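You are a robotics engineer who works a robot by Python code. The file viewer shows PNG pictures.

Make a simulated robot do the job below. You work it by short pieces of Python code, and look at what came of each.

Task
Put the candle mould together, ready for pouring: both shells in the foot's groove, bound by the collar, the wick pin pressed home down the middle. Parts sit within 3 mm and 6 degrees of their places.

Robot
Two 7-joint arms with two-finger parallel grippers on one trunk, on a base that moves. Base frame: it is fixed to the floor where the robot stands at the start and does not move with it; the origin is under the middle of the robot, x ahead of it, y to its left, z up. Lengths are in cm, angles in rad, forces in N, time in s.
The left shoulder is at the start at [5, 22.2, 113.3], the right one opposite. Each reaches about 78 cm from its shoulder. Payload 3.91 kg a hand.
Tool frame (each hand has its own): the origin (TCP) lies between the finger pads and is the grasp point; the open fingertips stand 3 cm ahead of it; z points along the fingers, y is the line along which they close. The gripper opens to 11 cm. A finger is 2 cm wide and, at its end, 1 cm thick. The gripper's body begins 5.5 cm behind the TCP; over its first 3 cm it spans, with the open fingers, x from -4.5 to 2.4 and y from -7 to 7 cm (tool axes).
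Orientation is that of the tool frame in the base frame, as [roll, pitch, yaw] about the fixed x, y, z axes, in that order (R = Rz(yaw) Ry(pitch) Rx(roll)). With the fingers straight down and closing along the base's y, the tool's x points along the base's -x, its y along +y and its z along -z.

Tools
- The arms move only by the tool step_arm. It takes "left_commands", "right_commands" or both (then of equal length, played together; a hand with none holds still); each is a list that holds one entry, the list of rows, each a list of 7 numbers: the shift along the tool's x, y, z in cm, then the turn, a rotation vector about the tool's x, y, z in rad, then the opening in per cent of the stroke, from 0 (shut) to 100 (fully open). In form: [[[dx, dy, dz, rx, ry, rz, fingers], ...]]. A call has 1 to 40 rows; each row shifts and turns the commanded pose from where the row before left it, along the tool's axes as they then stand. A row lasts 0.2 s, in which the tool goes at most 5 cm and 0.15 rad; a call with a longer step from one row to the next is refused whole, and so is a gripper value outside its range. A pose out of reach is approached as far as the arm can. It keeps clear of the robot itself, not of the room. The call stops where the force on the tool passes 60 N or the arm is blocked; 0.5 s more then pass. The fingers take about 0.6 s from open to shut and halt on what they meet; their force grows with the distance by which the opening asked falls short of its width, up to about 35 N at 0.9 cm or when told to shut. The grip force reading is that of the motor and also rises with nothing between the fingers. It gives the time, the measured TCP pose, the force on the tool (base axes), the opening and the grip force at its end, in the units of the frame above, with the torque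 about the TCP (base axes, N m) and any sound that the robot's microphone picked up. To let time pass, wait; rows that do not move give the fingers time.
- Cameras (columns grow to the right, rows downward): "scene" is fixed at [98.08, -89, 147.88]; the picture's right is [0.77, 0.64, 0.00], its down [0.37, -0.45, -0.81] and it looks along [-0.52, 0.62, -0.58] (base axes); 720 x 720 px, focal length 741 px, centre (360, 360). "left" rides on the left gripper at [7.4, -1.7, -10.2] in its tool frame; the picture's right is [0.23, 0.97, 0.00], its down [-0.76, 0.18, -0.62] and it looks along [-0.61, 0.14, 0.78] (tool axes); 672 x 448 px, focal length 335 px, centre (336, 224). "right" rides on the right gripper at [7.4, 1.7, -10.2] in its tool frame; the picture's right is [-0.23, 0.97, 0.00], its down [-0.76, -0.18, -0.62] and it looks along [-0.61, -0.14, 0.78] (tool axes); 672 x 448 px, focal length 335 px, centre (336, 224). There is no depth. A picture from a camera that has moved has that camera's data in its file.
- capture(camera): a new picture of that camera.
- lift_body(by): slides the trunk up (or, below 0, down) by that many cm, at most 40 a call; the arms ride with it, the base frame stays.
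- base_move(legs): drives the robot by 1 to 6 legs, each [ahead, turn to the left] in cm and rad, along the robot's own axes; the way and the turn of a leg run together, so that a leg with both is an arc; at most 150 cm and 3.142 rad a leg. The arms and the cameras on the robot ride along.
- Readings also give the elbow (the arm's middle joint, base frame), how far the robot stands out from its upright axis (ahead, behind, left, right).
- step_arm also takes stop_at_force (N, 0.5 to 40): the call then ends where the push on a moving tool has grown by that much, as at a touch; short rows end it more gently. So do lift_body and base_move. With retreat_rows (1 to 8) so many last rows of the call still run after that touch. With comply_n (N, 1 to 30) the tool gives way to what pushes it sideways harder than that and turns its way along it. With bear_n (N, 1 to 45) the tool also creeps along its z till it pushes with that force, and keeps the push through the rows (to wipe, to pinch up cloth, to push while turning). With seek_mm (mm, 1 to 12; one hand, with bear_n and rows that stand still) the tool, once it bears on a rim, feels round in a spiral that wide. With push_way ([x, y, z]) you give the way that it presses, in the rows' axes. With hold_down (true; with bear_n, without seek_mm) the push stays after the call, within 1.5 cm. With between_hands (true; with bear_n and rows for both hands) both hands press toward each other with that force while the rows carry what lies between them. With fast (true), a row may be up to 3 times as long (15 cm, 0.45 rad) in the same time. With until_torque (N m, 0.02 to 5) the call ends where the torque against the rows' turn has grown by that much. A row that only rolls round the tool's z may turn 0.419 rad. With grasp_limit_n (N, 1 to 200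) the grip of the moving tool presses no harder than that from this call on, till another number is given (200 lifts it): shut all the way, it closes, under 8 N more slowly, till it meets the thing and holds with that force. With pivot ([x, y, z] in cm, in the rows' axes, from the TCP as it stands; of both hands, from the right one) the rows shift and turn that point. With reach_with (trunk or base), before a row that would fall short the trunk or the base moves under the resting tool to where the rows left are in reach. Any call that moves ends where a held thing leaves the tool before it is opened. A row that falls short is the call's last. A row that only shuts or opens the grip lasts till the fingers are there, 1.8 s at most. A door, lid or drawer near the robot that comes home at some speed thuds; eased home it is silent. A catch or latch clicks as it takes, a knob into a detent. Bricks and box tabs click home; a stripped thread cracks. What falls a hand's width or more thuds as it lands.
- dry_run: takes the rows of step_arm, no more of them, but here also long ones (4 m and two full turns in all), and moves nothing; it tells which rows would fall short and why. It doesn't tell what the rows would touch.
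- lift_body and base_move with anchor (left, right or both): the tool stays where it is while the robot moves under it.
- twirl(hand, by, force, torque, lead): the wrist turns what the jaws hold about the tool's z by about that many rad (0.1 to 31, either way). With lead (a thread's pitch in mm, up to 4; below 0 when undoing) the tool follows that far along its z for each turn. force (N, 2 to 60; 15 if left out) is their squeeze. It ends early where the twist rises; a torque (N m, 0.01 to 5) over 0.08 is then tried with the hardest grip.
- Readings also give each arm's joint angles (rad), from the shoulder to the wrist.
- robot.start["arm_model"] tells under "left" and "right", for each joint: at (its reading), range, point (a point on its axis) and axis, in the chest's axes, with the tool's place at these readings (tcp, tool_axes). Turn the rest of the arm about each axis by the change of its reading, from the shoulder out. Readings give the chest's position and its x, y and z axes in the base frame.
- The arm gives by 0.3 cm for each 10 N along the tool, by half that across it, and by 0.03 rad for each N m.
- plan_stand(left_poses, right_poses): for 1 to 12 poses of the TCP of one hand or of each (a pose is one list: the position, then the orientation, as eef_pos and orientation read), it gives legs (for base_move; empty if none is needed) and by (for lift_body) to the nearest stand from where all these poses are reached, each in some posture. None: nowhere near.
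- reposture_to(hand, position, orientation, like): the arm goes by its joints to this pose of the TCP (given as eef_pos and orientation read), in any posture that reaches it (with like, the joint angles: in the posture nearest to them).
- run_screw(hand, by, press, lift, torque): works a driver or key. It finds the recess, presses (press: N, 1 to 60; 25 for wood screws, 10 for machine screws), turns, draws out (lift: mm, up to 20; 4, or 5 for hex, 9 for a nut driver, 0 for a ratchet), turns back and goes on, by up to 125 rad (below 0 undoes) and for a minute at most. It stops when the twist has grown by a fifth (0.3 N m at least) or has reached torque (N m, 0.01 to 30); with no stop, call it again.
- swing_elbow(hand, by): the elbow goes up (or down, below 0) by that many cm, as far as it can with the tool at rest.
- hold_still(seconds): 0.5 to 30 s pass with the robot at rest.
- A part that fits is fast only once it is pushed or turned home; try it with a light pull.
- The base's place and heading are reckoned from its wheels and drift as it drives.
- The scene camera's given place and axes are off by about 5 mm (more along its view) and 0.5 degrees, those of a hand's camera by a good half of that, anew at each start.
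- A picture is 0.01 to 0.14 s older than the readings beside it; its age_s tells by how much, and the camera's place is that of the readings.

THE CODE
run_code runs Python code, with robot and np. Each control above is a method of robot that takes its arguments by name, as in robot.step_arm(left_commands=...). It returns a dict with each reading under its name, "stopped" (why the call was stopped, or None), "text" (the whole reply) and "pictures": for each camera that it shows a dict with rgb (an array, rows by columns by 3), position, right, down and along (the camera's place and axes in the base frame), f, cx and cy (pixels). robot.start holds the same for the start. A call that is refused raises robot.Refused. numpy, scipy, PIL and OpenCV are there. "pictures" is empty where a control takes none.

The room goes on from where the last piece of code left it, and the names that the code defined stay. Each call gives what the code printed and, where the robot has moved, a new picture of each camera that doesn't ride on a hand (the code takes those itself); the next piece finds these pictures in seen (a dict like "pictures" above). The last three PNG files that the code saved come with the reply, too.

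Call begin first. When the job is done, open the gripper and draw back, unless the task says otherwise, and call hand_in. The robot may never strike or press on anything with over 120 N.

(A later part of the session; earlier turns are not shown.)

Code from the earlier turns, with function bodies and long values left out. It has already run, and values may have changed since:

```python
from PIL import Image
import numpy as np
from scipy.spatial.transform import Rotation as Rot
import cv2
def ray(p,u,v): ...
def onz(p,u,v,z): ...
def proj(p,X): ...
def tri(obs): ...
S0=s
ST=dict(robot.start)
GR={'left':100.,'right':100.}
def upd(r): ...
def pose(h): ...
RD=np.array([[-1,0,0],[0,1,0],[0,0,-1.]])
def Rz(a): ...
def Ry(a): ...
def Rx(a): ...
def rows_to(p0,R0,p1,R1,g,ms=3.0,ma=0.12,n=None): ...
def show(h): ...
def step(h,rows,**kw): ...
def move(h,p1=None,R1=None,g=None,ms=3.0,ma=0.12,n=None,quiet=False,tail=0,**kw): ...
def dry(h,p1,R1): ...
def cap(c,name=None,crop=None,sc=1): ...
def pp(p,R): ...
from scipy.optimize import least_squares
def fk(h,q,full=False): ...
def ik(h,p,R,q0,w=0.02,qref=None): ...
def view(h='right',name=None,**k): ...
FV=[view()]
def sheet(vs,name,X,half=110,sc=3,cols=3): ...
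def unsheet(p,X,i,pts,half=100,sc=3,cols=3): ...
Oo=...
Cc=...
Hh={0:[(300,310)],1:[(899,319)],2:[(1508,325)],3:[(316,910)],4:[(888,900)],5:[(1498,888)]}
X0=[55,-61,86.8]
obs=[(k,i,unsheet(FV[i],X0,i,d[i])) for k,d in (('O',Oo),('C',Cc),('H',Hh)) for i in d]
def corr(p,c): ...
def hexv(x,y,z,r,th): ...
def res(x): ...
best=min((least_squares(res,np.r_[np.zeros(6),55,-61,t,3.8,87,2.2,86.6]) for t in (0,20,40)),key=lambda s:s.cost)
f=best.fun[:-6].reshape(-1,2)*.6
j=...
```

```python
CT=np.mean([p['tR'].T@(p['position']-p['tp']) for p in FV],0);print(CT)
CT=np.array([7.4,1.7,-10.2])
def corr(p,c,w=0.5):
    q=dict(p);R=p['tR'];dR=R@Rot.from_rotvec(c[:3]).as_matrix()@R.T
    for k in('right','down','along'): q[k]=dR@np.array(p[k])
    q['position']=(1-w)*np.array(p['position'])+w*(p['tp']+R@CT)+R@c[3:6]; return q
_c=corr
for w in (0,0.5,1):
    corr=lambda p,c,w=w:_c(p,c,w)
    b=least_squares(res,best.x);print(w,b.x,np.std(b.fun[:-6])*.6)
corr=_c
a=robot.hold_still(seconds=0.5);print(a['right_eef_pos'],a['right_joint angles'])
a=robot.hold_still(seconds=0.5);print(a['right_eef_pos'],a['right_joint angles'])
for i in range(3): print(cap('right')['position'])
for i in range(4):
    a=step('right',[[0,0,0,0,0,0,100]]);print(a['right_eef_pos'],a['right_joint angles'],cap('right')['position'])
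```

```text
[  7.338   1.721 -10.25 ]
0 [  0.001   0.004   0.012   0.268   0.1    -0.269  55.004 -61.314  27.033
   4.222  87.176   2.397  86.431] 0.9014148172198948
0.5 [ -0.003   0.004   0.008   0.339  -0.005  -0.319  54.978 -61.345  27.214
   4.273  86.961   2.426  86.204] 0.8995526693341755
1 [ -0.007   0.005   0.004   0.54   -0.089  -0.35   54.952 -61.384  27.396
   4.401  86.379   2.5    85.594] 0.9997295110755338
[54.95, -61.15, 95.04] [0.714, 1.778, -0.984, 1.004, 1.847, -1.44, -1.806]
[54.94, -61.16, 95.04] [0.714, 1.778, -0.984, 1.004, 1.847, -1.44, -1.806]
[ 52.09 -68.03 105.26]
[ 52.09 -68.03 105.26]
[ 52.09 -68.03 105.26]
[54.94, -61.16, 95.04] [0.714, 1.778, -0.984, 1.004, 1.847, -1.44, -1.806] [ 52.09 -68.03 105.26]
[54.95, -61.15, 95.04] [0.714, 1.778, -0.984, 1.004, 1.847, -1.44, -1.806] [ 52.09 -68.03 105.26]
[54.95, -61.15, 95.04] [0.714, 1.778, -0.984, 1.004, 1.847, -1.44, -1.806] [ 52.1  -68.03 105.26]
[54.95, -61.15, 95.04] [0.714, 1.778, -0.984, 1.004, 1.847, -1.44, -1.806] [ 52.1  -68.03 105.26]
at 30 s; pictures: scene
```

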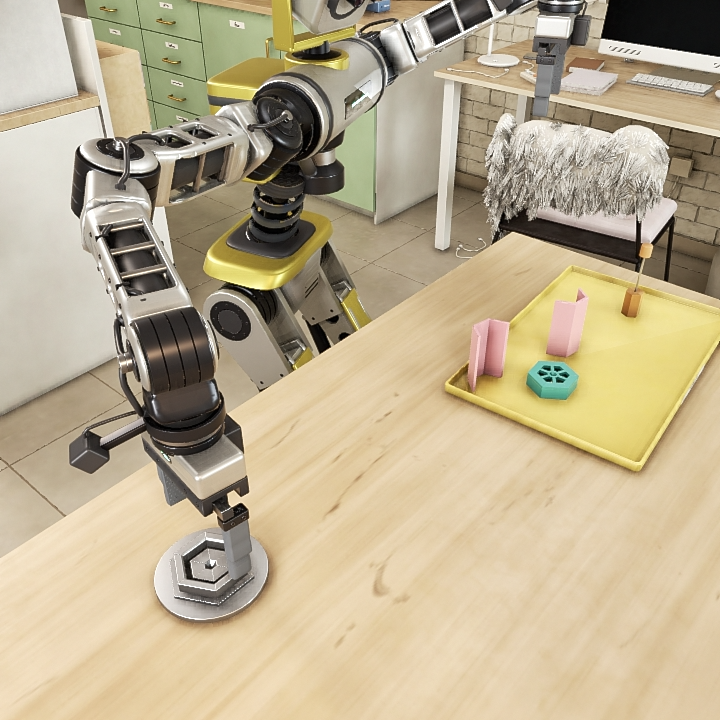

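```python
CMD={}
def sync(h): CMD[h]=pose(h)
sync('left');sync('right')
CMD['right']=(np.array([54.97,-61.1,95.0]),Rz(80.1)@RD)
def move(h,p1=None,R1=None,g=None,ms=3.0,ma=0.12,n=None,quiet=False,tail=0,**kw):
    p0,R0=CMD[h]
    p1=p0 if p1 is None else np.array(p1,float); R1=R0 if R1 is None else R1
    if g is not None: GR[h]=g
    rows=rows_to(p0,R0,p1,R1,GR[h],ms,ma,n)+[[0,0,0,0,0,0,GR[h]]]*tail
    while rows:
        r=step(h,rows[:40],**kw); rows=rows[40:]
        if r['stopped']: break
    CMD[h]=(p1,R1)
    pm,Rm=pose(h)
    if r['stopped'] or np.linalg.norm(pm-p1)>0.6: print('RESYNC',pm-p1); sync(h)
    if not quiet: show(h); print('   err',pm-p1,np.degrees(Rot.from_matrix(Rm@R1.T).as_rotvec()),'q',ST[h+'_joint angles'])
    return r
def view(h='right',name=None,**k):
    r=upd(robot.hold_still(seconds=0.5))
    p=cap(h,name,**k); p['tp'],p['tR']=pose(h); p['cp'],p['cR']=CMD[h]; return p
dry('left',[30,38,116],Rz(40)@RD)
move('left',[30,38,116],Rz(40)@RD)
move('right',[55,-61,104],Rz(80)@RD)
FV.append(view())
dry('right',[59,-15,103],Rz(71)@RD)
move('right',[59,-15,103],Rz(71)@RD)
AV=[view(name='r.png',sc=2)]
```

```text
every row is in reach
left pos [ 29.97  37.98 116.06] rpy [-179.74    0.23 -140.03] F [0.5, -0.7, -0.8] M [0.03, -0.01, 0.0] open 10.98 ff 0.0 stop None
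   err [-0.03 -0.02  0.06] [-0.054 -0.345 -0.031] q [2.276, 1.196, -1.59, 2.016, -1.028, 2.009, -1.834]
right pos [ 54.87 -60.98 103.99] rpy [-179.97    0.17 -100.04] F [-0.1, -0.3, 0.3] M [-0.01, 0.03, -0.02] open 10.99 ff 0.0 stop None
   err [-0.13  0.02 -0.01] [ 0.163 -0.063 -0.038] q [0.681, 1.773, -0.607, 0.941, 1.651, -1.731, -1.81]
every row is in reach
right pos [ 59.22 -14.9  103.13] rpy [-179.97   -0.11 -108.92] F [-0.7, -0.2, -0.3] M [-0.05, 0.01, -0.02] open 10.99 ff 0.0 stop None
   err [0.22 0.1  0.13] [-0.119  0.005  0.081] q [1.405, 1.061, -1.068, 1.848, 1.588, -1.937, -0.141]
at 39 s; pictures: scene, r.png
```

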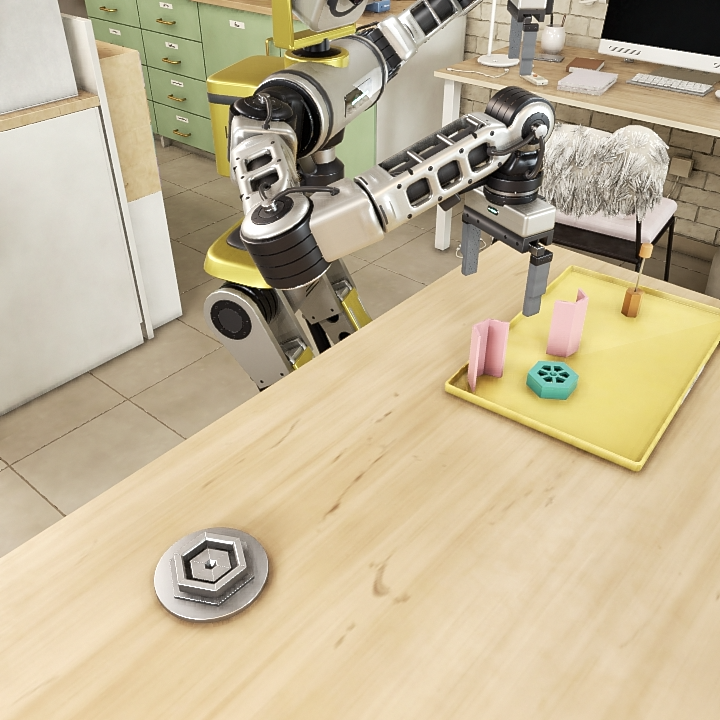

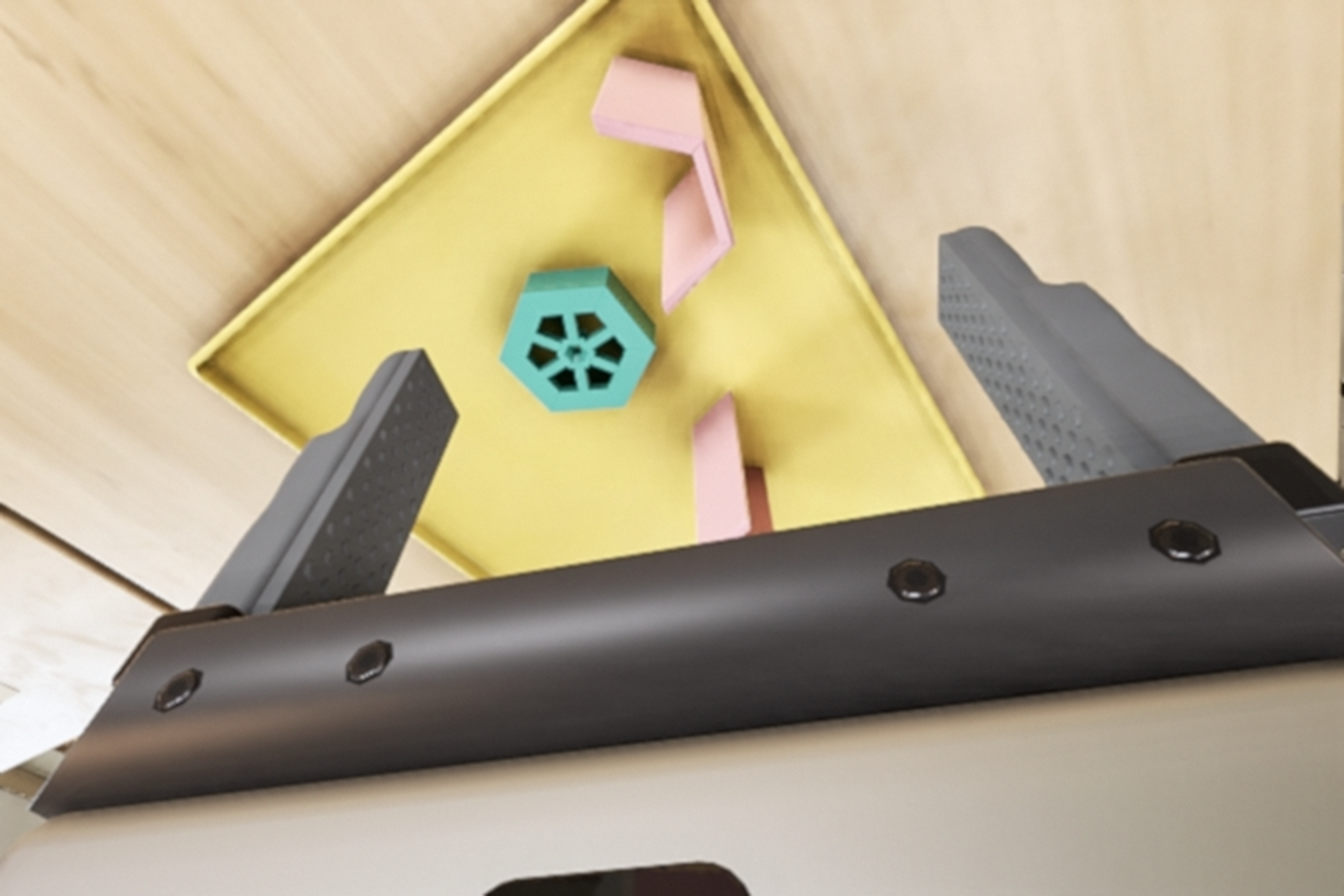

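```python
for yaw in (10,-40,130):
    move('right',[59,-15,100],Rz(yaw)@RD,ma=0.14) if yaw!=130 else (move('right',[59,-15,100],Rz(45)@RD,ma=0.14,quiet=True),move('right',[59,-15,100],Rz(yaw)@RD,ma=0.14))
    AV.append(view())
move('right',[59,-15,100],Rz(71)@RD,ma=0.14);AV.append(view())
XA=[59,-15,91]
sheet(AV,'a.png',XA,half=100,sc=3)
```

```text
right pos [ 59.18 -15.06 100.1 ] rpy [-179.85    0.4  -170.34] F [0.1, 0.0, -0.1] M [0.04, -0.01, -0.01] open 10.99 ff 0.0 stop None
   err [ 0.18 -0.06  0.1 ] [-0.078 -0.421 -0.341] q [1.386, 1.1, -1.15, 1.88, 1.562, -1.836, 0.923]
right pos [ 59.22 -15.03 100.28] rpy [179.79   0.17 139.74] F [0.4, 0.5, 0.2] M [-0.02, 0.02, 0.0] open 10.99 ff 0.1 stop None
   err [ 0.22 -0.03  0.28] [ 0.047 -0.264 -0.255] q [1.384, 1.1, -1.148, 1.878, 1.564, -1.836, 1.792]
right pos [ 59.25 -15.   100.27] rpy [179.91   0.17 -50.19] F [-0.6, 0.4, 1.3] M [0.0, 0.01, -0.01] open 10.99 ff 0.0 stop None
   err [0.25 0.   0.27] [ 0.073  0.18  -0.191] q [1.335, 1.094, -1.117, 1.874, 1.543, -1.834, -1.18]
right pos [ 59.24 -15.01 100.26] rpy [-179.85    0.23 -109.03] F [-0.1, 0.5, -0.1] M [-0.01, -0.04, 0.04] open 10.99 ff 0.2 stop None
   err [ 0.24 -0.01  0.26] [ 0.168 -0.215 -0.034] q [1.307, 1.091, -1.08, 1.88, 1.531, -1.845, -0.152]
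at 52 s; pictures: scene, a.png
```

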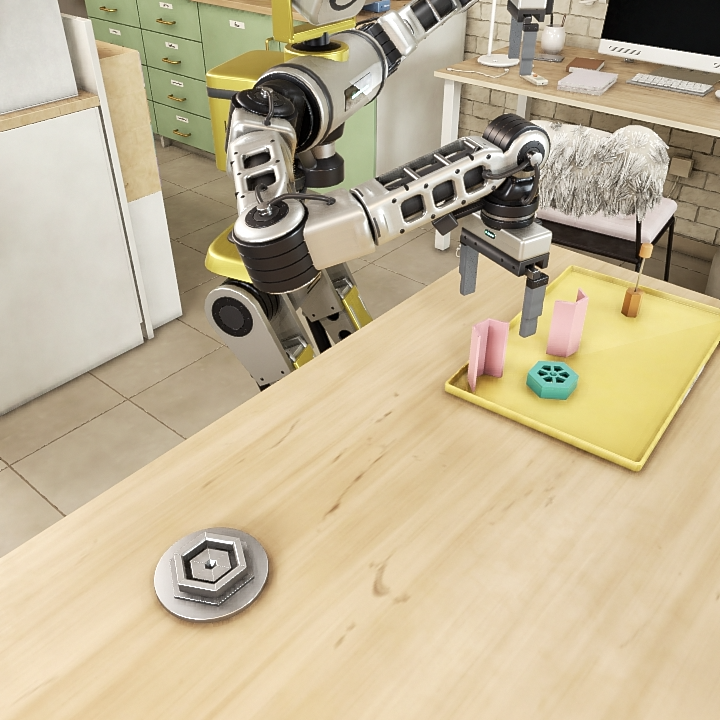

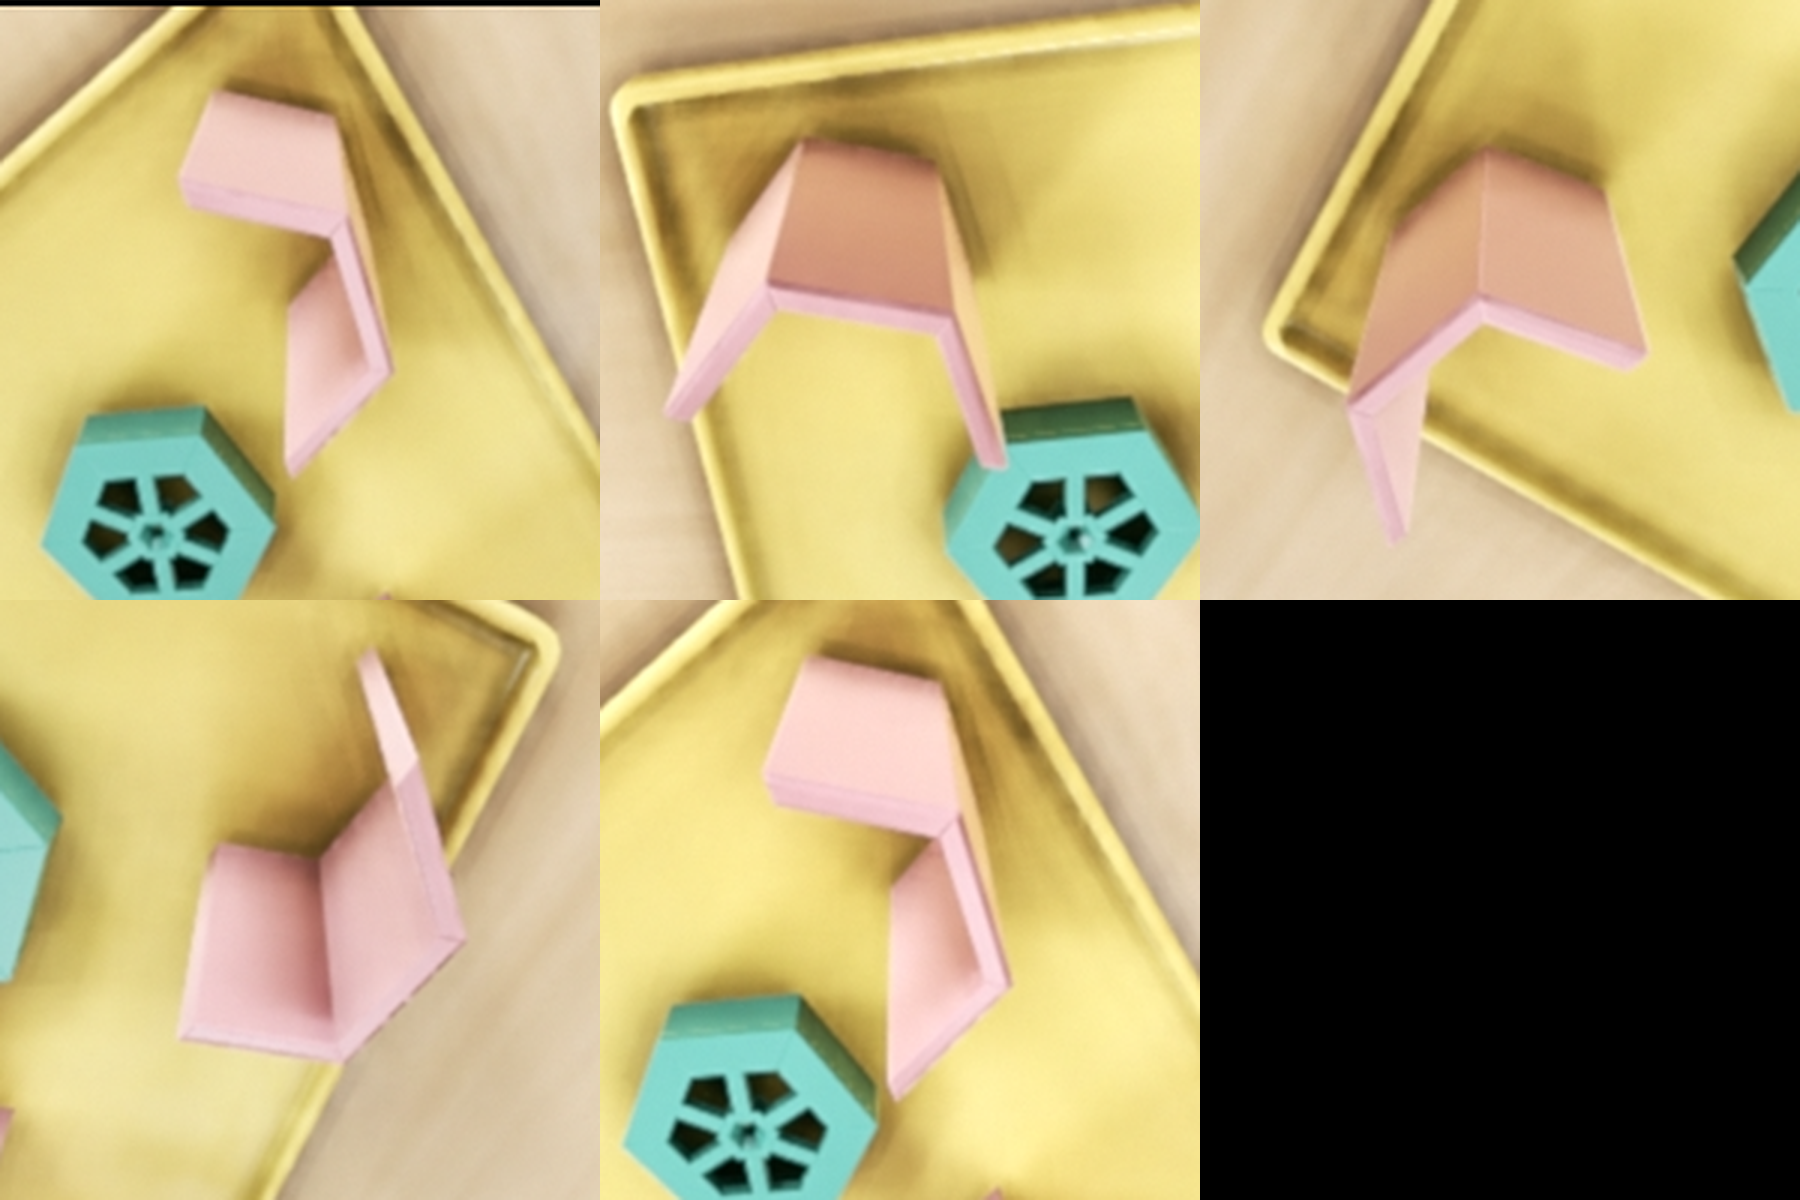

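```python
BO={0:[(217,88),(334,115)],1:[(804,139),(936,161)],2:[(1487,147),(1604,188)],3:[(373,648)],4:[(809,656),(941,683)]}
BI={3:[(321,859),(359,662)]}
TO={0:[(180,177),(347,214),(394,372),(293,478)],1:[(665,410),(768,284),(952,315),(1008,468)],2:[(1348,405),(1483,294),(1648,351),(1391,545)],3:[(467,939),(342,1063),(178,1039),(416,762)],4:[(763,769),(958,812),(1012,986),(897,1101)]}
TI={0:[(186,204),(331,236),(371,374),(285,462)],1:[(687,421),(778,309),(937,336),(982,466)],2:[(1371,415),(1485,324),(1633,371),(1408,535)],3:[(446,935),(335,1045),(190,1025),(397,787)],4:[(772,803),(940,837),(986,985),(887,1085)]}
obsA=[(k,i,unsheet(AV[i],XA,i,d[i])) for k,d in (('BO',BO),('BI',BI),('TO',TO),('TI',TI)) for i in d]
def shift(p,d):
    q=dict(p);q['position']=p['position']+d;return q
def near(uv,pts,s=0.6):
    d=uv[None]-np.array(pts)[:,None];j=np.argmin((d**2).sum(2),1);return list((d[np.arange(len(j)),j]/s).ravel())
def res2(x):
    c=x[:6];fx,fy,th,rO,zO,rC,zC=x[6:13];ax,ay,at,ro,ri,zb,zto,zti=x[13:21];D=x[21:].reshape(-1,3);out=[]
    for k,i,pts in obs:
        p=shift(corr(FV[i],c),D[i])
        V={'O':hexv(fx,fy,zO,rO,th),'C':hexv(fx,fy,zC,rC,th),'H':np.array([[fx,fy,zC]])}[k]
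        out+=near(proj(p,V),pts)
    for k,i,pts in obsA:
        p=shift(corr(AV[i],c),D[6+i])
        V={'BO':hexv(ax,ay,zb,ro,at),'BI':hexv(ax,ay,zb,ri,at),'TO':hexv(ax,ay,zto,ro,at),'TI':hexv(ax,ay,zti,ri,at)}[k]
        out+=near(proj(p,V),pts)
    return np.r_[out,c[:3]/0.005,c[3:6]/0.25,D.ravel()/0.05]
b=least_squares(res2,np.r_[best.x,59.9,-15.5,71,2.9,2.6,85.4,93,93.2,np.zeros(33)])
print(b.x[:6],'\n',b.x[6:13],'\n',b.x[13:21],np.std(b.fun[:-39])*.6);print(np.sqrt(np.diag(np.linalg.inv(b.jac.T@b.jac)))[:21]);print(b.x[21:].reshape(-1,3))
CAL=b.x[:6].copy()
```

```text
[-0.001  0.001  0.002 -0.14  -0.132 -0.007] 
 [ 54.99  -61.312  27.557   3.975  87.998   2.255  87.303] 
 [ 59.867 -16.113  76.585   2.921   2.508  85.921  95.013  95.136] 0.5845455524090326
[0.001 0.002 0.004 0.118 0.049 0.25  0.023 0.024 0.266 0.064 0.378 0.037
 0.387 0.03  0.033 0.282 0.049 0.042 0.503 0.363 0.362]
[[-0.034 -0.005 -0.004]
 [-0.051 -0.038 -0.027]
 [ 0.022  0.053  0.005]
 [ 0.006 -0.064 -0.029]
 [ 0.017  0.012  0.025]
 [ 0.04   0.042  0.031]
 [ 0.026 -0.005 -0.004]
 [-0.013  0.095  0.002]
 [-0.041 -0.036  0.013]
 [-0.038 -0.066  0.015]
 [ 0.065  0.013 -0.026]]
at 52 s; pictures: none, as the robot has not moved
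```

```python
sheet([FV[0],FV[6]],'a.png',X0,half=60,sc=7,cols=2)
sheet(AV[4:5],'b.png',AV[4]['tp']+[0,0,-3],half=200,sc=3,cols=1)
```

```text
at 52 s; pictures: a.png, b.png
```

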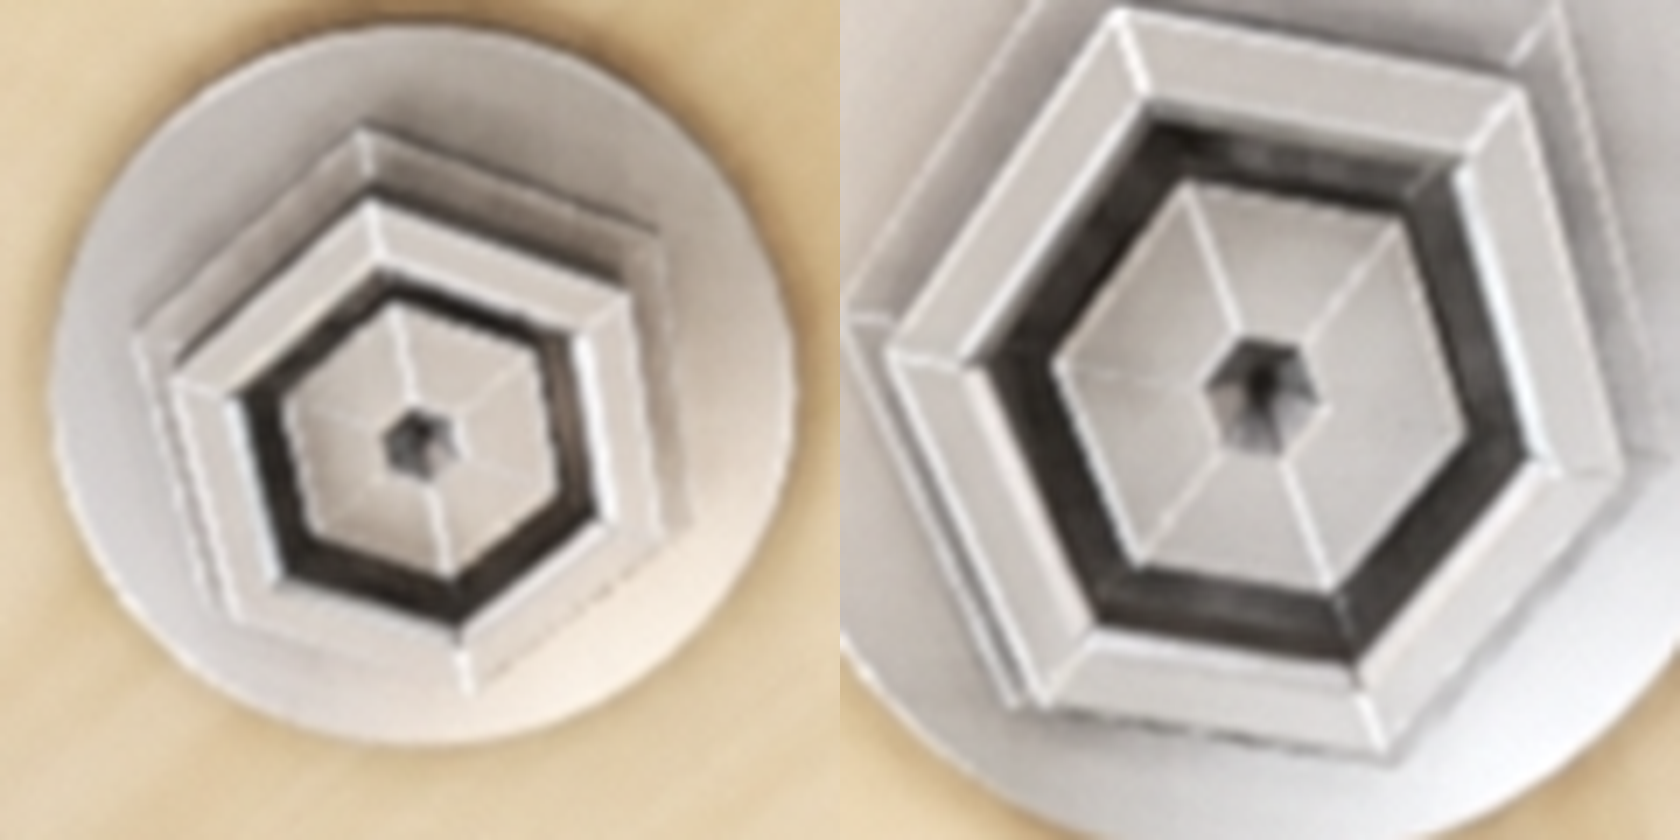

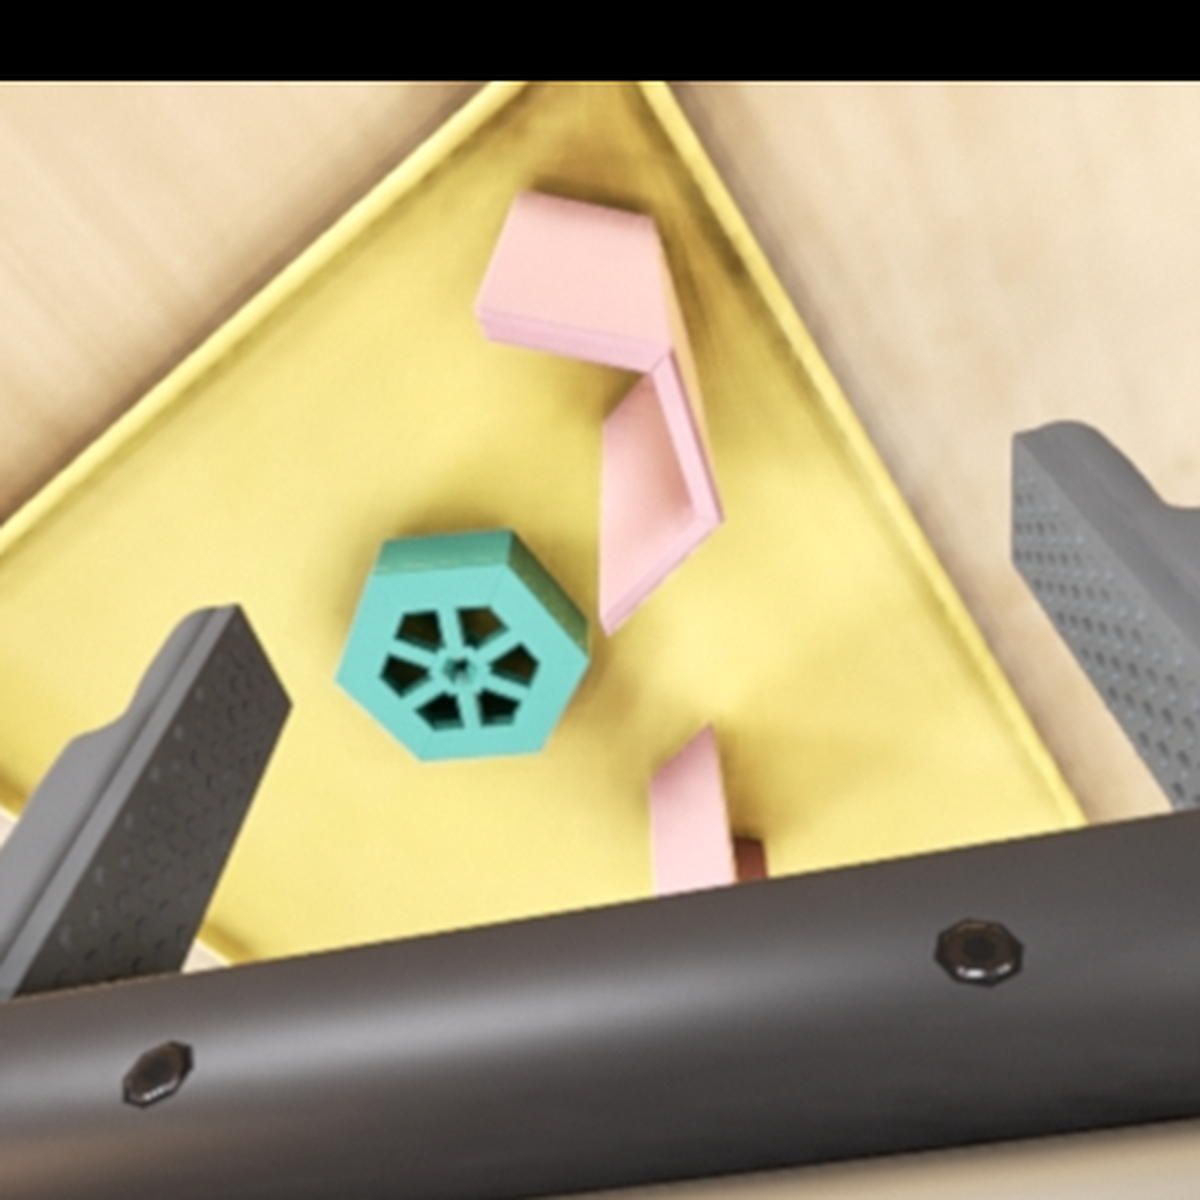

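```python
obs=[o for o in obs if o[1]!=0]
k=dict(half=60,sc=7,cols=2)
obs+=[('O',0,unsheet(FV[0],X0,0,[(371,201),(629,294),(663,540),(469,690),(236,617),(171,381)],**k)),('C',0,unsheet(FV[0],X0,0,[(395,302),(536,354),(556,488),(449,574),(314,530),(283,402)],**k)),
('O',6,unsheet(FV[6],X0,1,[(1113,8),(1522,91),(1620,470),(1383,751),(1036,703),(886,356)],**k)),('C',6,unsheet(FV[6],X0,1,[(1185,182),(1402,218),(1467,433),(1333,594),(1135,563),(1055,367)],**k))]
tips=unsheet(AV[4],AV[4]['tp']+[0,0,-3],0,[(238,603),(293,706),(1013,436),(1012,565)],half=200,sc=3,cols=1)
SO=np.array([(458,155),(697,200),(745,395),(532,560),(270,517),(240,312)])/7+[140,510]
SC=np.array([(478,268),(615,290),(638,405),(513,497),(370,472),(350,360)])/7+[140,510]
SAt=np.array([(278,394),(358,410),(211,420)])/4+[420,220];SAb=np.array([(192,645)])/4+[420,220]
TC=dict(position=CT,right=FV[1]['tR'].T@FV[1]['right'],down=FV[1]['tR'].T@FV[1]['down'],along=FV[1]['tR'].T@FV[1]['along'],f=334.7,cx=336,cy=224,tR=np.eye(3),tp=np.zeros(3))
for kk in('right','down','along'): TC[kk]=np.mean([p['tR'].T@p[kk] for p in FV+AV],0)
def scor(c):
    q=dict(S0);q['tR']=np.eye(3);q['tp']=np.zeros(3);return corr(q,c,0)
def res3(x):
    c=x[:6];fx,fy,th,rO,zO,rC,zC=x[6:13];ax,ay,at,ro,ri,zb,zto,zti=x[13:21];cs=x[21:27];w,zt=x[27:29];D=x[29:].reshape(-1,3);out=[]
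    for k,i,pts in obs:
        p=shift(corr(FV[i],c),D[i])
        V={'O':hexv(fx,fy,zO,rO,th),'C':hexv(fx,fy,zC,rC,th),'H':np.array([[fx,fy,zC]])}[k]
        out+=near(proj(p,V),pts)
    for k,i,pts in obsA:
        p=shift(corr(AV[i],c),D[7+i])
        V={'BO':hexv(ax,ay,zb,ro,at),'BI':hexv(ax,ay,zb,ri,at),'TO':hexv(ax,ay,zto,ro,at),'TI':hexv(ax,ay,zti,ri,at)}[k]
        out+=near(proj(p,V),pts)
    s=scor(cs)
    out+=near(proj(s,hexv(fx,fy,zO,rO,th)),SO)+near(proj(s,hexv(fx,fy,zC,rC,th)),SC)+near(proj(s,hexv(ax,ay,zto,ro,at)),SAt)+near(proj(s,hexv(ax,ay,zb,ro,at)),SAb)
    out+=near(proj(corr(TC,c),[[a*w,b*5.5,zt] for a in(1,-1) for b in(1,-1)]),tips,1.0)
    return np.r_[out,c[:3]/0.005,c[3:6]/0.25,cs[:3]/0.009,cs[3:]/0.6,(w-1)/0.15,(zt-3)/0.1,D.ravel()/0.05]
b3=least_squares(res3,np.r_[b.x[:21],np.zeros(6),1,3,np.zeros(36)])
x=b3.x
print(x[:6],'\n',x[6:13],'\n',x[13:21],'\n',x[21:29],np.std(b3.fun[:-50])*.6);print(np.sqrt(np.diag(np.linalg.inv(b3.jac.T@b3.jac)))[:29]);print(b3.fun[-58:-50])
CAL=x[:6].copy();SCAL=x[21:27].copy()
```

```text
[-0.001  0.003  0.001 -0.412 -0.192  0.203] 
 [ 54.979 -61.304  27.628   3.866  88.256   2.194  87.586] 
 [ 59.86  -16.075  76.65    2.835   2.435  86.272  95.25   95.365] 
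 [ 0.004  0.01   0.002  0.442 -0.378 -0.009  0.97   2.965] 0.5598228292041106
[0.001 0.002 0.003 0.037 0.033 0.1   0.021 0.021 0.168 0.015 0.116 0.01
 0.118 0.027 0.025 0.193 0.015 0.013 0.153 0.118 0.117 0.004 0.005 0.003
 0.365 0.233 0.392 0.024 0.093]
[ 1.299  0.482  1.322  0.852 -0.744  0.416 -0.923  0.403]
at 52 s; pictures: none, as the robot has not moved
```

```python
def adj(h,dp,dr=(0,0,0)):
    p,R=CMD[h];CMD[h]=(p+np.array(dp),Rot.from_rotvec(np.radians(dr)).as_matrix()@R)
adj('right',(0.22,0,0.22),(0.04,-0.18,-0.12))
def u(a): return np.array([np.cos(np.radians(a)),np.sin(np.radians(a)),0])
FOOT=np.array([54.98,-61.30,0]);FTH=27.6
AP=2.28
gA=np.array([59.86,-16.08,0])+AP*u(166.65)
move('right',gA+[0,0,99.5],Rz(76.65)@RD,g=22,tail=4)
def overlay(p,polys,name,X=None,half=110,sc=5,pts=()):
    q=corr(p,CAL) if 'tR' in p else scor(SCAL)
    if X is None: X=np.mean(np.vstack(polys),0)
    uu,vv=proj(q,X);uu=int(uu);vv=int(vv)
    im=np.array(Image.fromarray(p['rgb']).crop((uu-half,vv-half,uu+half,vv+half)).resize((2*half*sc,)*2,Image.LANCZOS))
    for V in polys:
        a=(proj(q,V)-[uu-half,vv-half])*sc
        for z in a: cv2.circle(im,(int(z[0]),int(z[1])),3,(0,0,255),-1)
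    Image.fromarray(im).save(name); return (uu-half,vv-half,sc)
P=view()
overlay(P,[hexv(59.86,-16.08,95.25,2.835,76.65)[:4],hexv(59.86,-16.08,95.36,2.435,76.65)[:4],hexv(59.86,-16.08,86.27,2.835,76.65)[:4]],'a.png',X=[58,-16,95],half=130,sc=4)
```

```text
right pos [ 57.59 -15.58  99.44] rpy [ 179.97   -0.11 -103.13] F [-0.2, -0.6, 0.9] M [-0.02, 0.0, -0.02] open 2.44 ff 0.2 stop None
   err [-0.052 -0.026 -0.06 ] [-0.104  0.059  0.218] q [1.286, 1.131, -1.065, 1.951, 1.55, -1.847, -0.223]
at 53 s; pictures: scene, a.png
```

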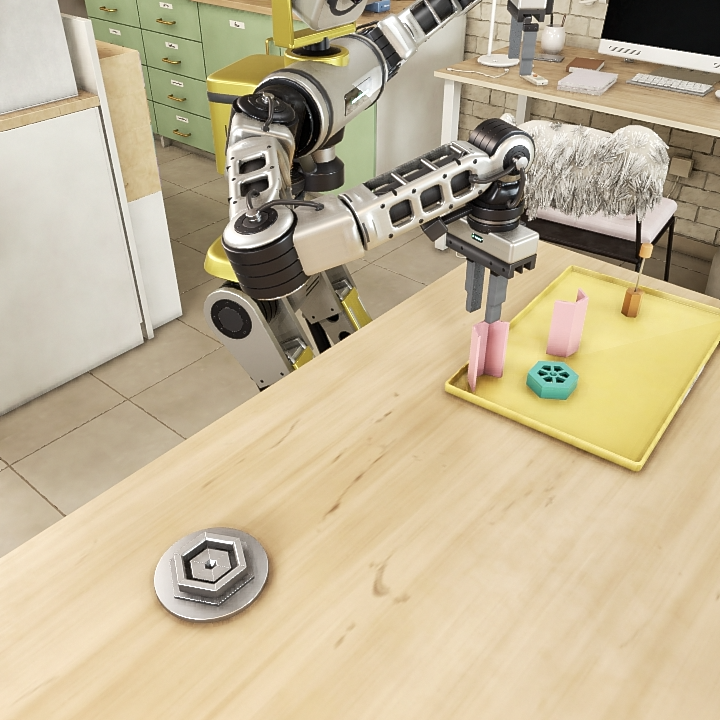

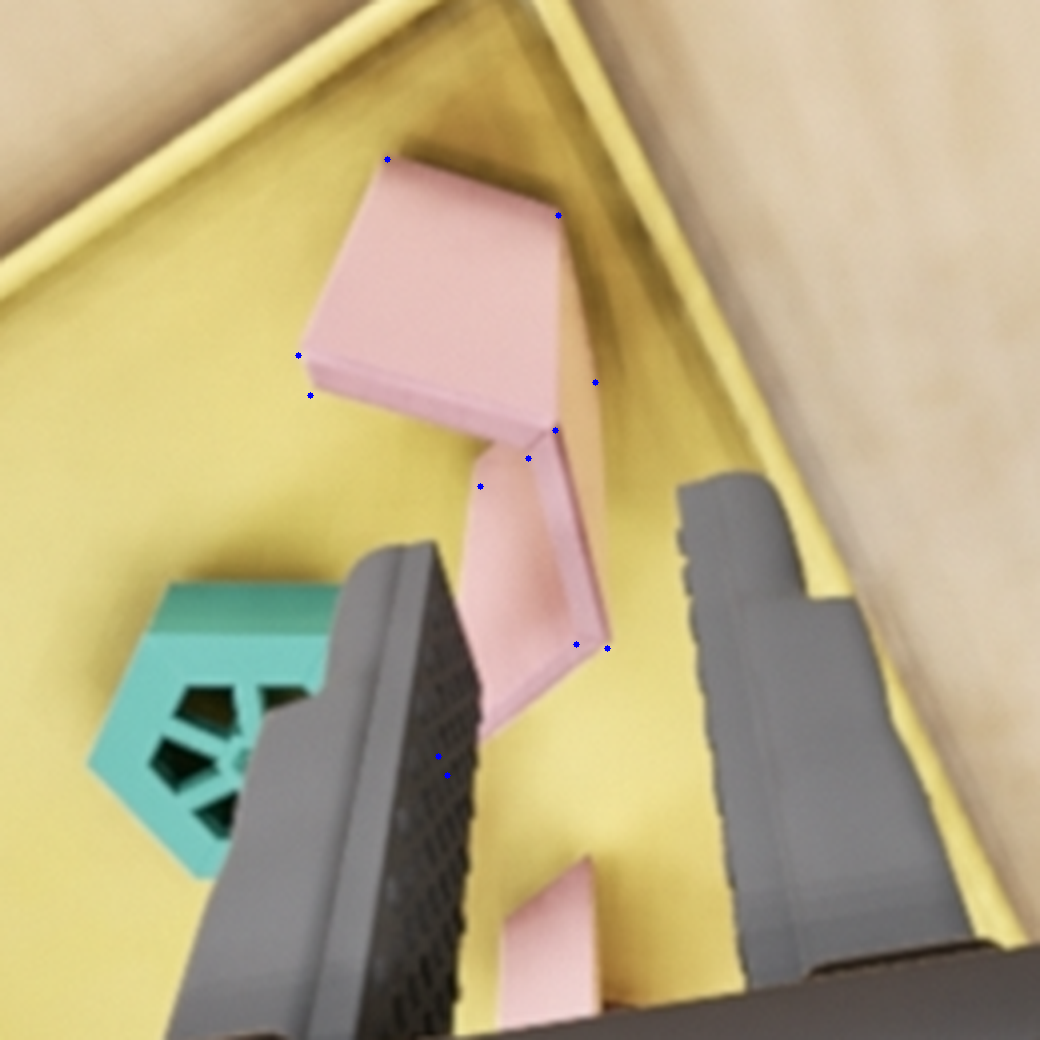

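```python
move('right',gA+[0,0,95.2],ms=1,stop_at_force=4)
P=view()
overlay(P,[hexv(59.86,-16.08,95.25,2.835,76.65)[:4],hexv(59.86,-16.08,95.36,2.435,76.65)[:4],hexv(59.86,-16.08,86.27,2.835,76.65)[:4],np.array([P['tp']+P['tR']@[1,0,z] for z in(0,1,2,3)])],'a.png',X=[58,-16,94],half=130,sc=4)
```

```text
right pos [ 57.58 -15.5   95.25] rpy [ 179.97   -0.11 -103.13] F [0.8, 0.2, 0.4] M [0.02, 0.04, -0.01] open 2.44 ff 0.0 stop None
   err [-0.062  0.054  0.05 ] [-0.104  0.059  0.218] q [1.196, 1.145, -1.101, 1.963, 1.477, -1.745, -0.237]
at 56 s; pictures: scene, a.png
```

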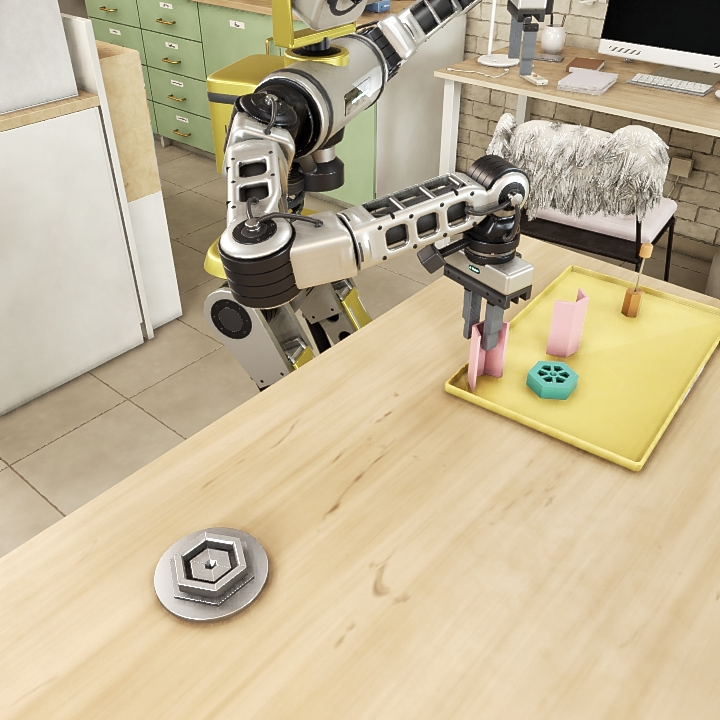

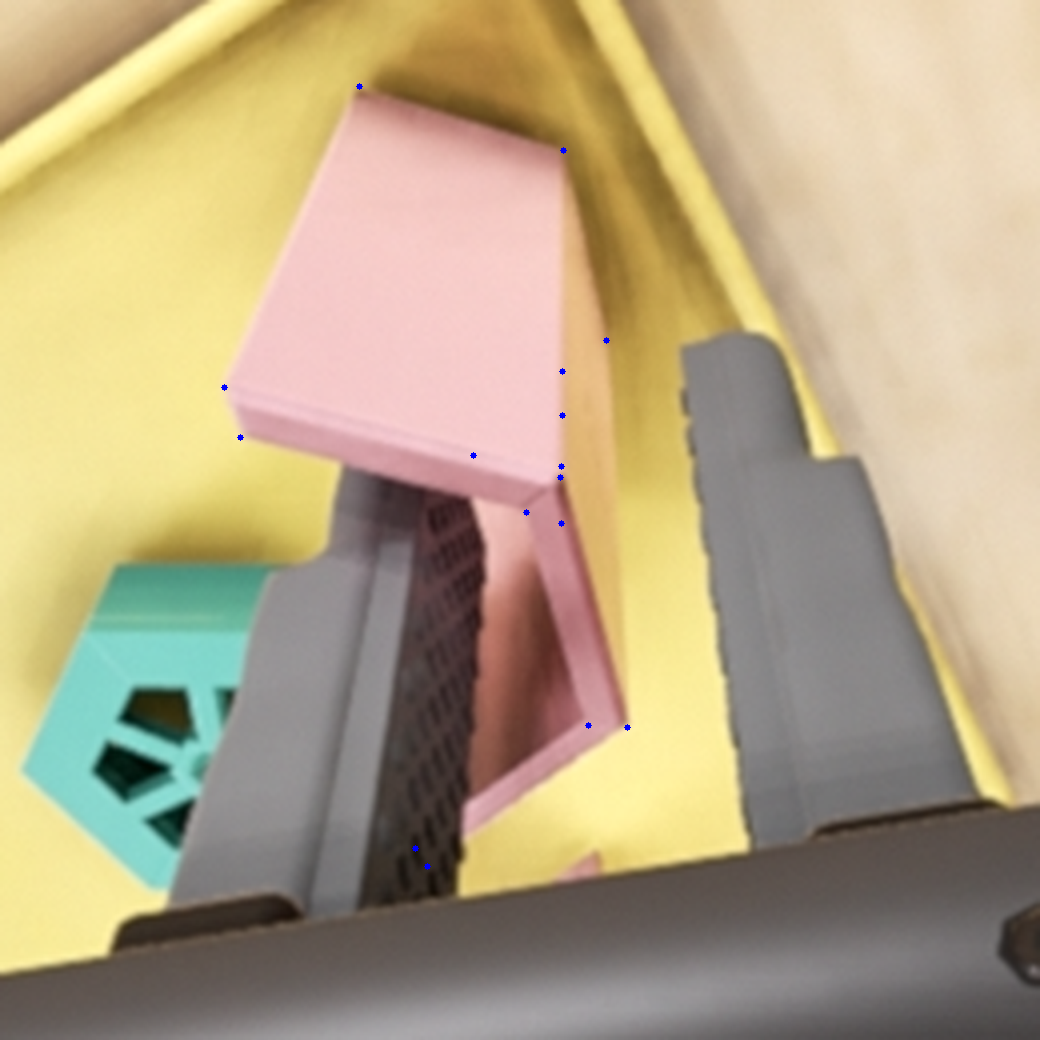

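```python
move('right',CMD['right'][0]+CMD['right'][1]@[0,-0.08,0],quiet=True)
step('right',[[0,0,0,0,0,0,g] for g in (17,13,9,6,3,0,0,0)],grasp_limit_n=25);GR['right']=0;show('right')
P1=view()
move('right',CMD['right'][0]+[0,0,3],ms=0.7)
P2=view()
for p,n in((P1,'a.png'),(P2,'b.png')): Image.fromarray(p['rgb']).crop((200,60,460,320)).resize((1040,1040),Image.LANCZOS).save(n)
```

```text
right pos [ 57.81 -15.47  95.15] rpy [ 179.97   -0.11 -103.13] F [-0.2, -0.4, -0.1] M [-0.02, 0.0, -0.03] open 0.35 ff 21.7 stop None
right pos [ 57.76 -15.71  98.18] rpy [ 179.97   -0.11 -103.13] F [-0.4, -0.1, -0.1] M [0.01, -0.01, -0.01] open 0.35 ff 21.5 stop None
   err [ 0.041 -0.138 -0.02 ] [-0.104  0.059  0.218] q [1.251, 1.136, -1.063, 1.953, 1.525, -1.82, -0.232]
at 61 s; pictures: scene, a.png, b.png
```

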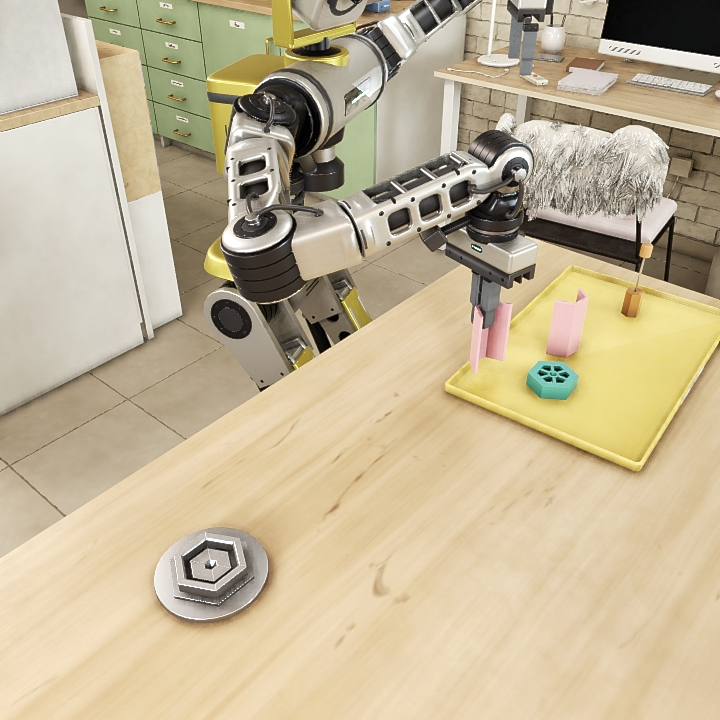

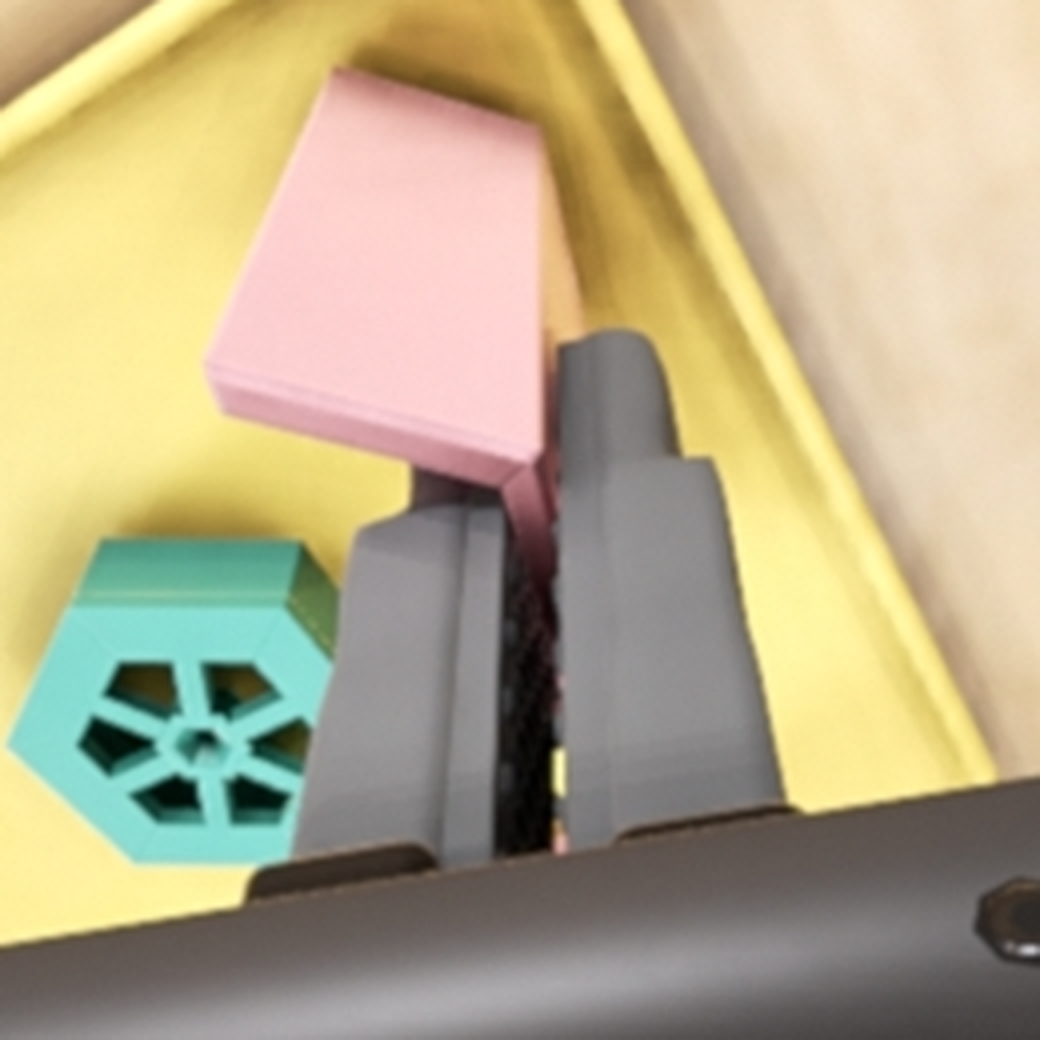

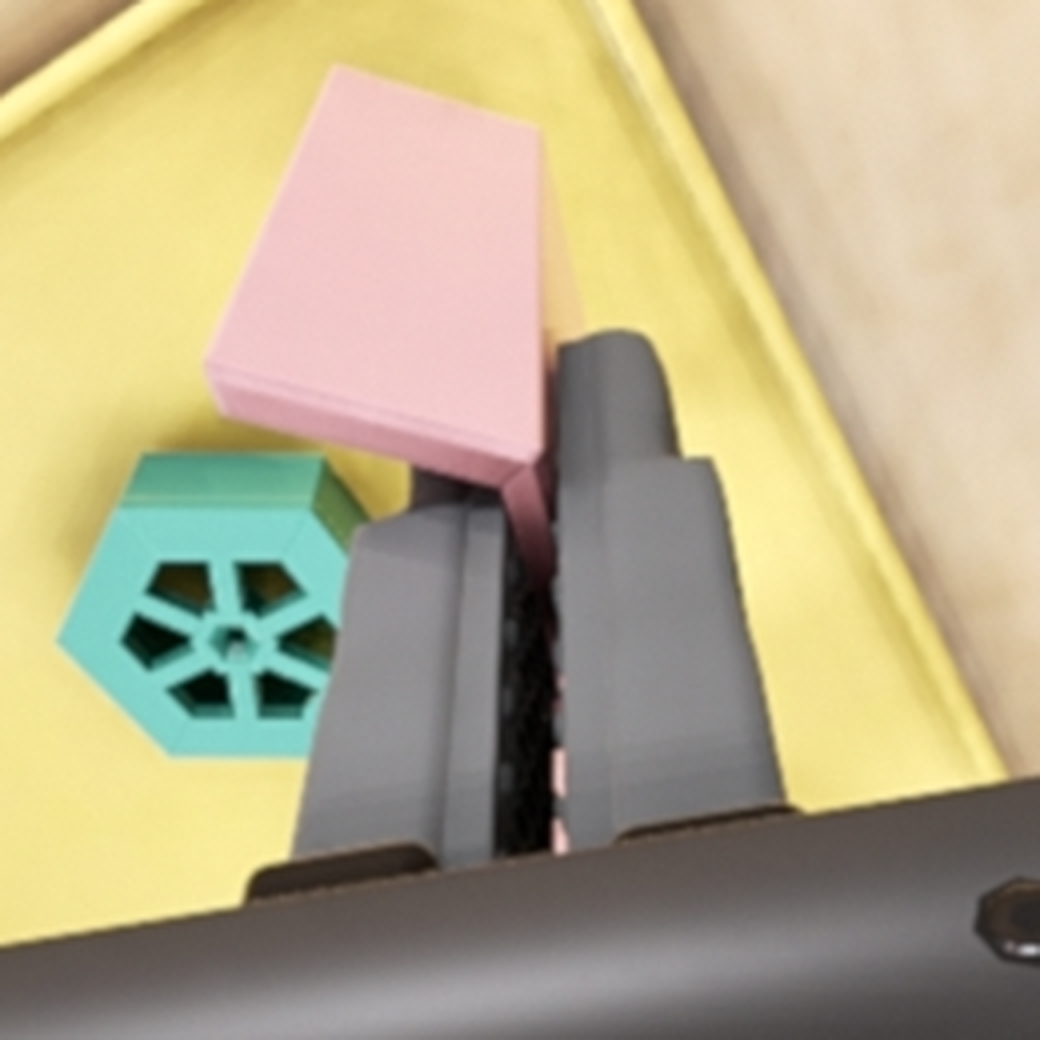

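```python
TCc=corr(TC,CAL)
def backt(uv,z): return onz(TCc,uv[0],uv[1],z)
cv=lambda pts:np.array(pts)/4+[200,60]
print('bottom',[backt(q,8.92) for q in cv([(335,63),(541,129)])])
print('top',[backt(q,-0.06) for q in cv([(204,362),(540,455)])],[backt(q,-0.17) for q in cv([(222,413),(503,486)])])
print('expected',[2.835,-2.28],[1.417,2.455-2.28],[2.435,-2.28],[1.217,2.109-2.28])
move('right',CMD['right'][0]+[0,0,3],quiet=True)
YA=27.6
pA=FOOT+AP*u(YA+90)
move('right',pA+[0,0,101.2],Rz(YA)@RD,ms=2.5)
move('right',pA+[0,0,98.2],ms=1)
def footpolys(F=None,th=None):
    F=FOOT if F is None else F;th=FTH if th is None else th
    return [hexv(F[0],F[1],88.256,3.866,th),hexv(F[0],F[1],87.586,2.194,th)]
P=view();print(overlay(P,footpolys(),'a.png',half=100,sc=5))
```

```text
bottom [array([ 2.878, -2.314,  8.92 ]), array([1.416, 0.165, 8.92 ])]
top [array([ 2.905, -2.262, -0.06 ]), array([ 1.454,  0.178, -0.06 ])] [array([ 2.491, -2.25 , -0.17 ]), array([ 1.295, -0.183, -0.17 ])]
expected [2.835, -2.28] [1.417, 0.17500000000000027] [2.435, -2.28] [1.217, -0.17099999999999982]
right pos [ 53.9  -59.26 101.22] rpy [ 179.79   -0.34 -152.41] F [-0.2, 0.2, 0.6] M [-0.02, 0.02, 0.0] open 0.35 ff 21.5 stop None
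   err [-0.024  0.019  0.02 ] [ 0.023  0.4   -0.007] q [1.169, 1.801, -1.082, 1.129, 1.609, -1.7, -0.798]
right pos [ 53.84 -59.28  98.08] rpy [ 179.79   -0.23 -152.41] F [-0.3, 0.2, 0.9] M [0.03, 0.0, 0.02] open 0.35 ff 21.5 stop None
   err [-0.084 -0.001 -0.12 ] [ 0.076  0.298 -0.007] q [1.154, 1.812, -1.19, 1.15, 1.669, -1.593, -0.792]
(201, 19, 5)
at 67 s; pictures: scene, a.png
```

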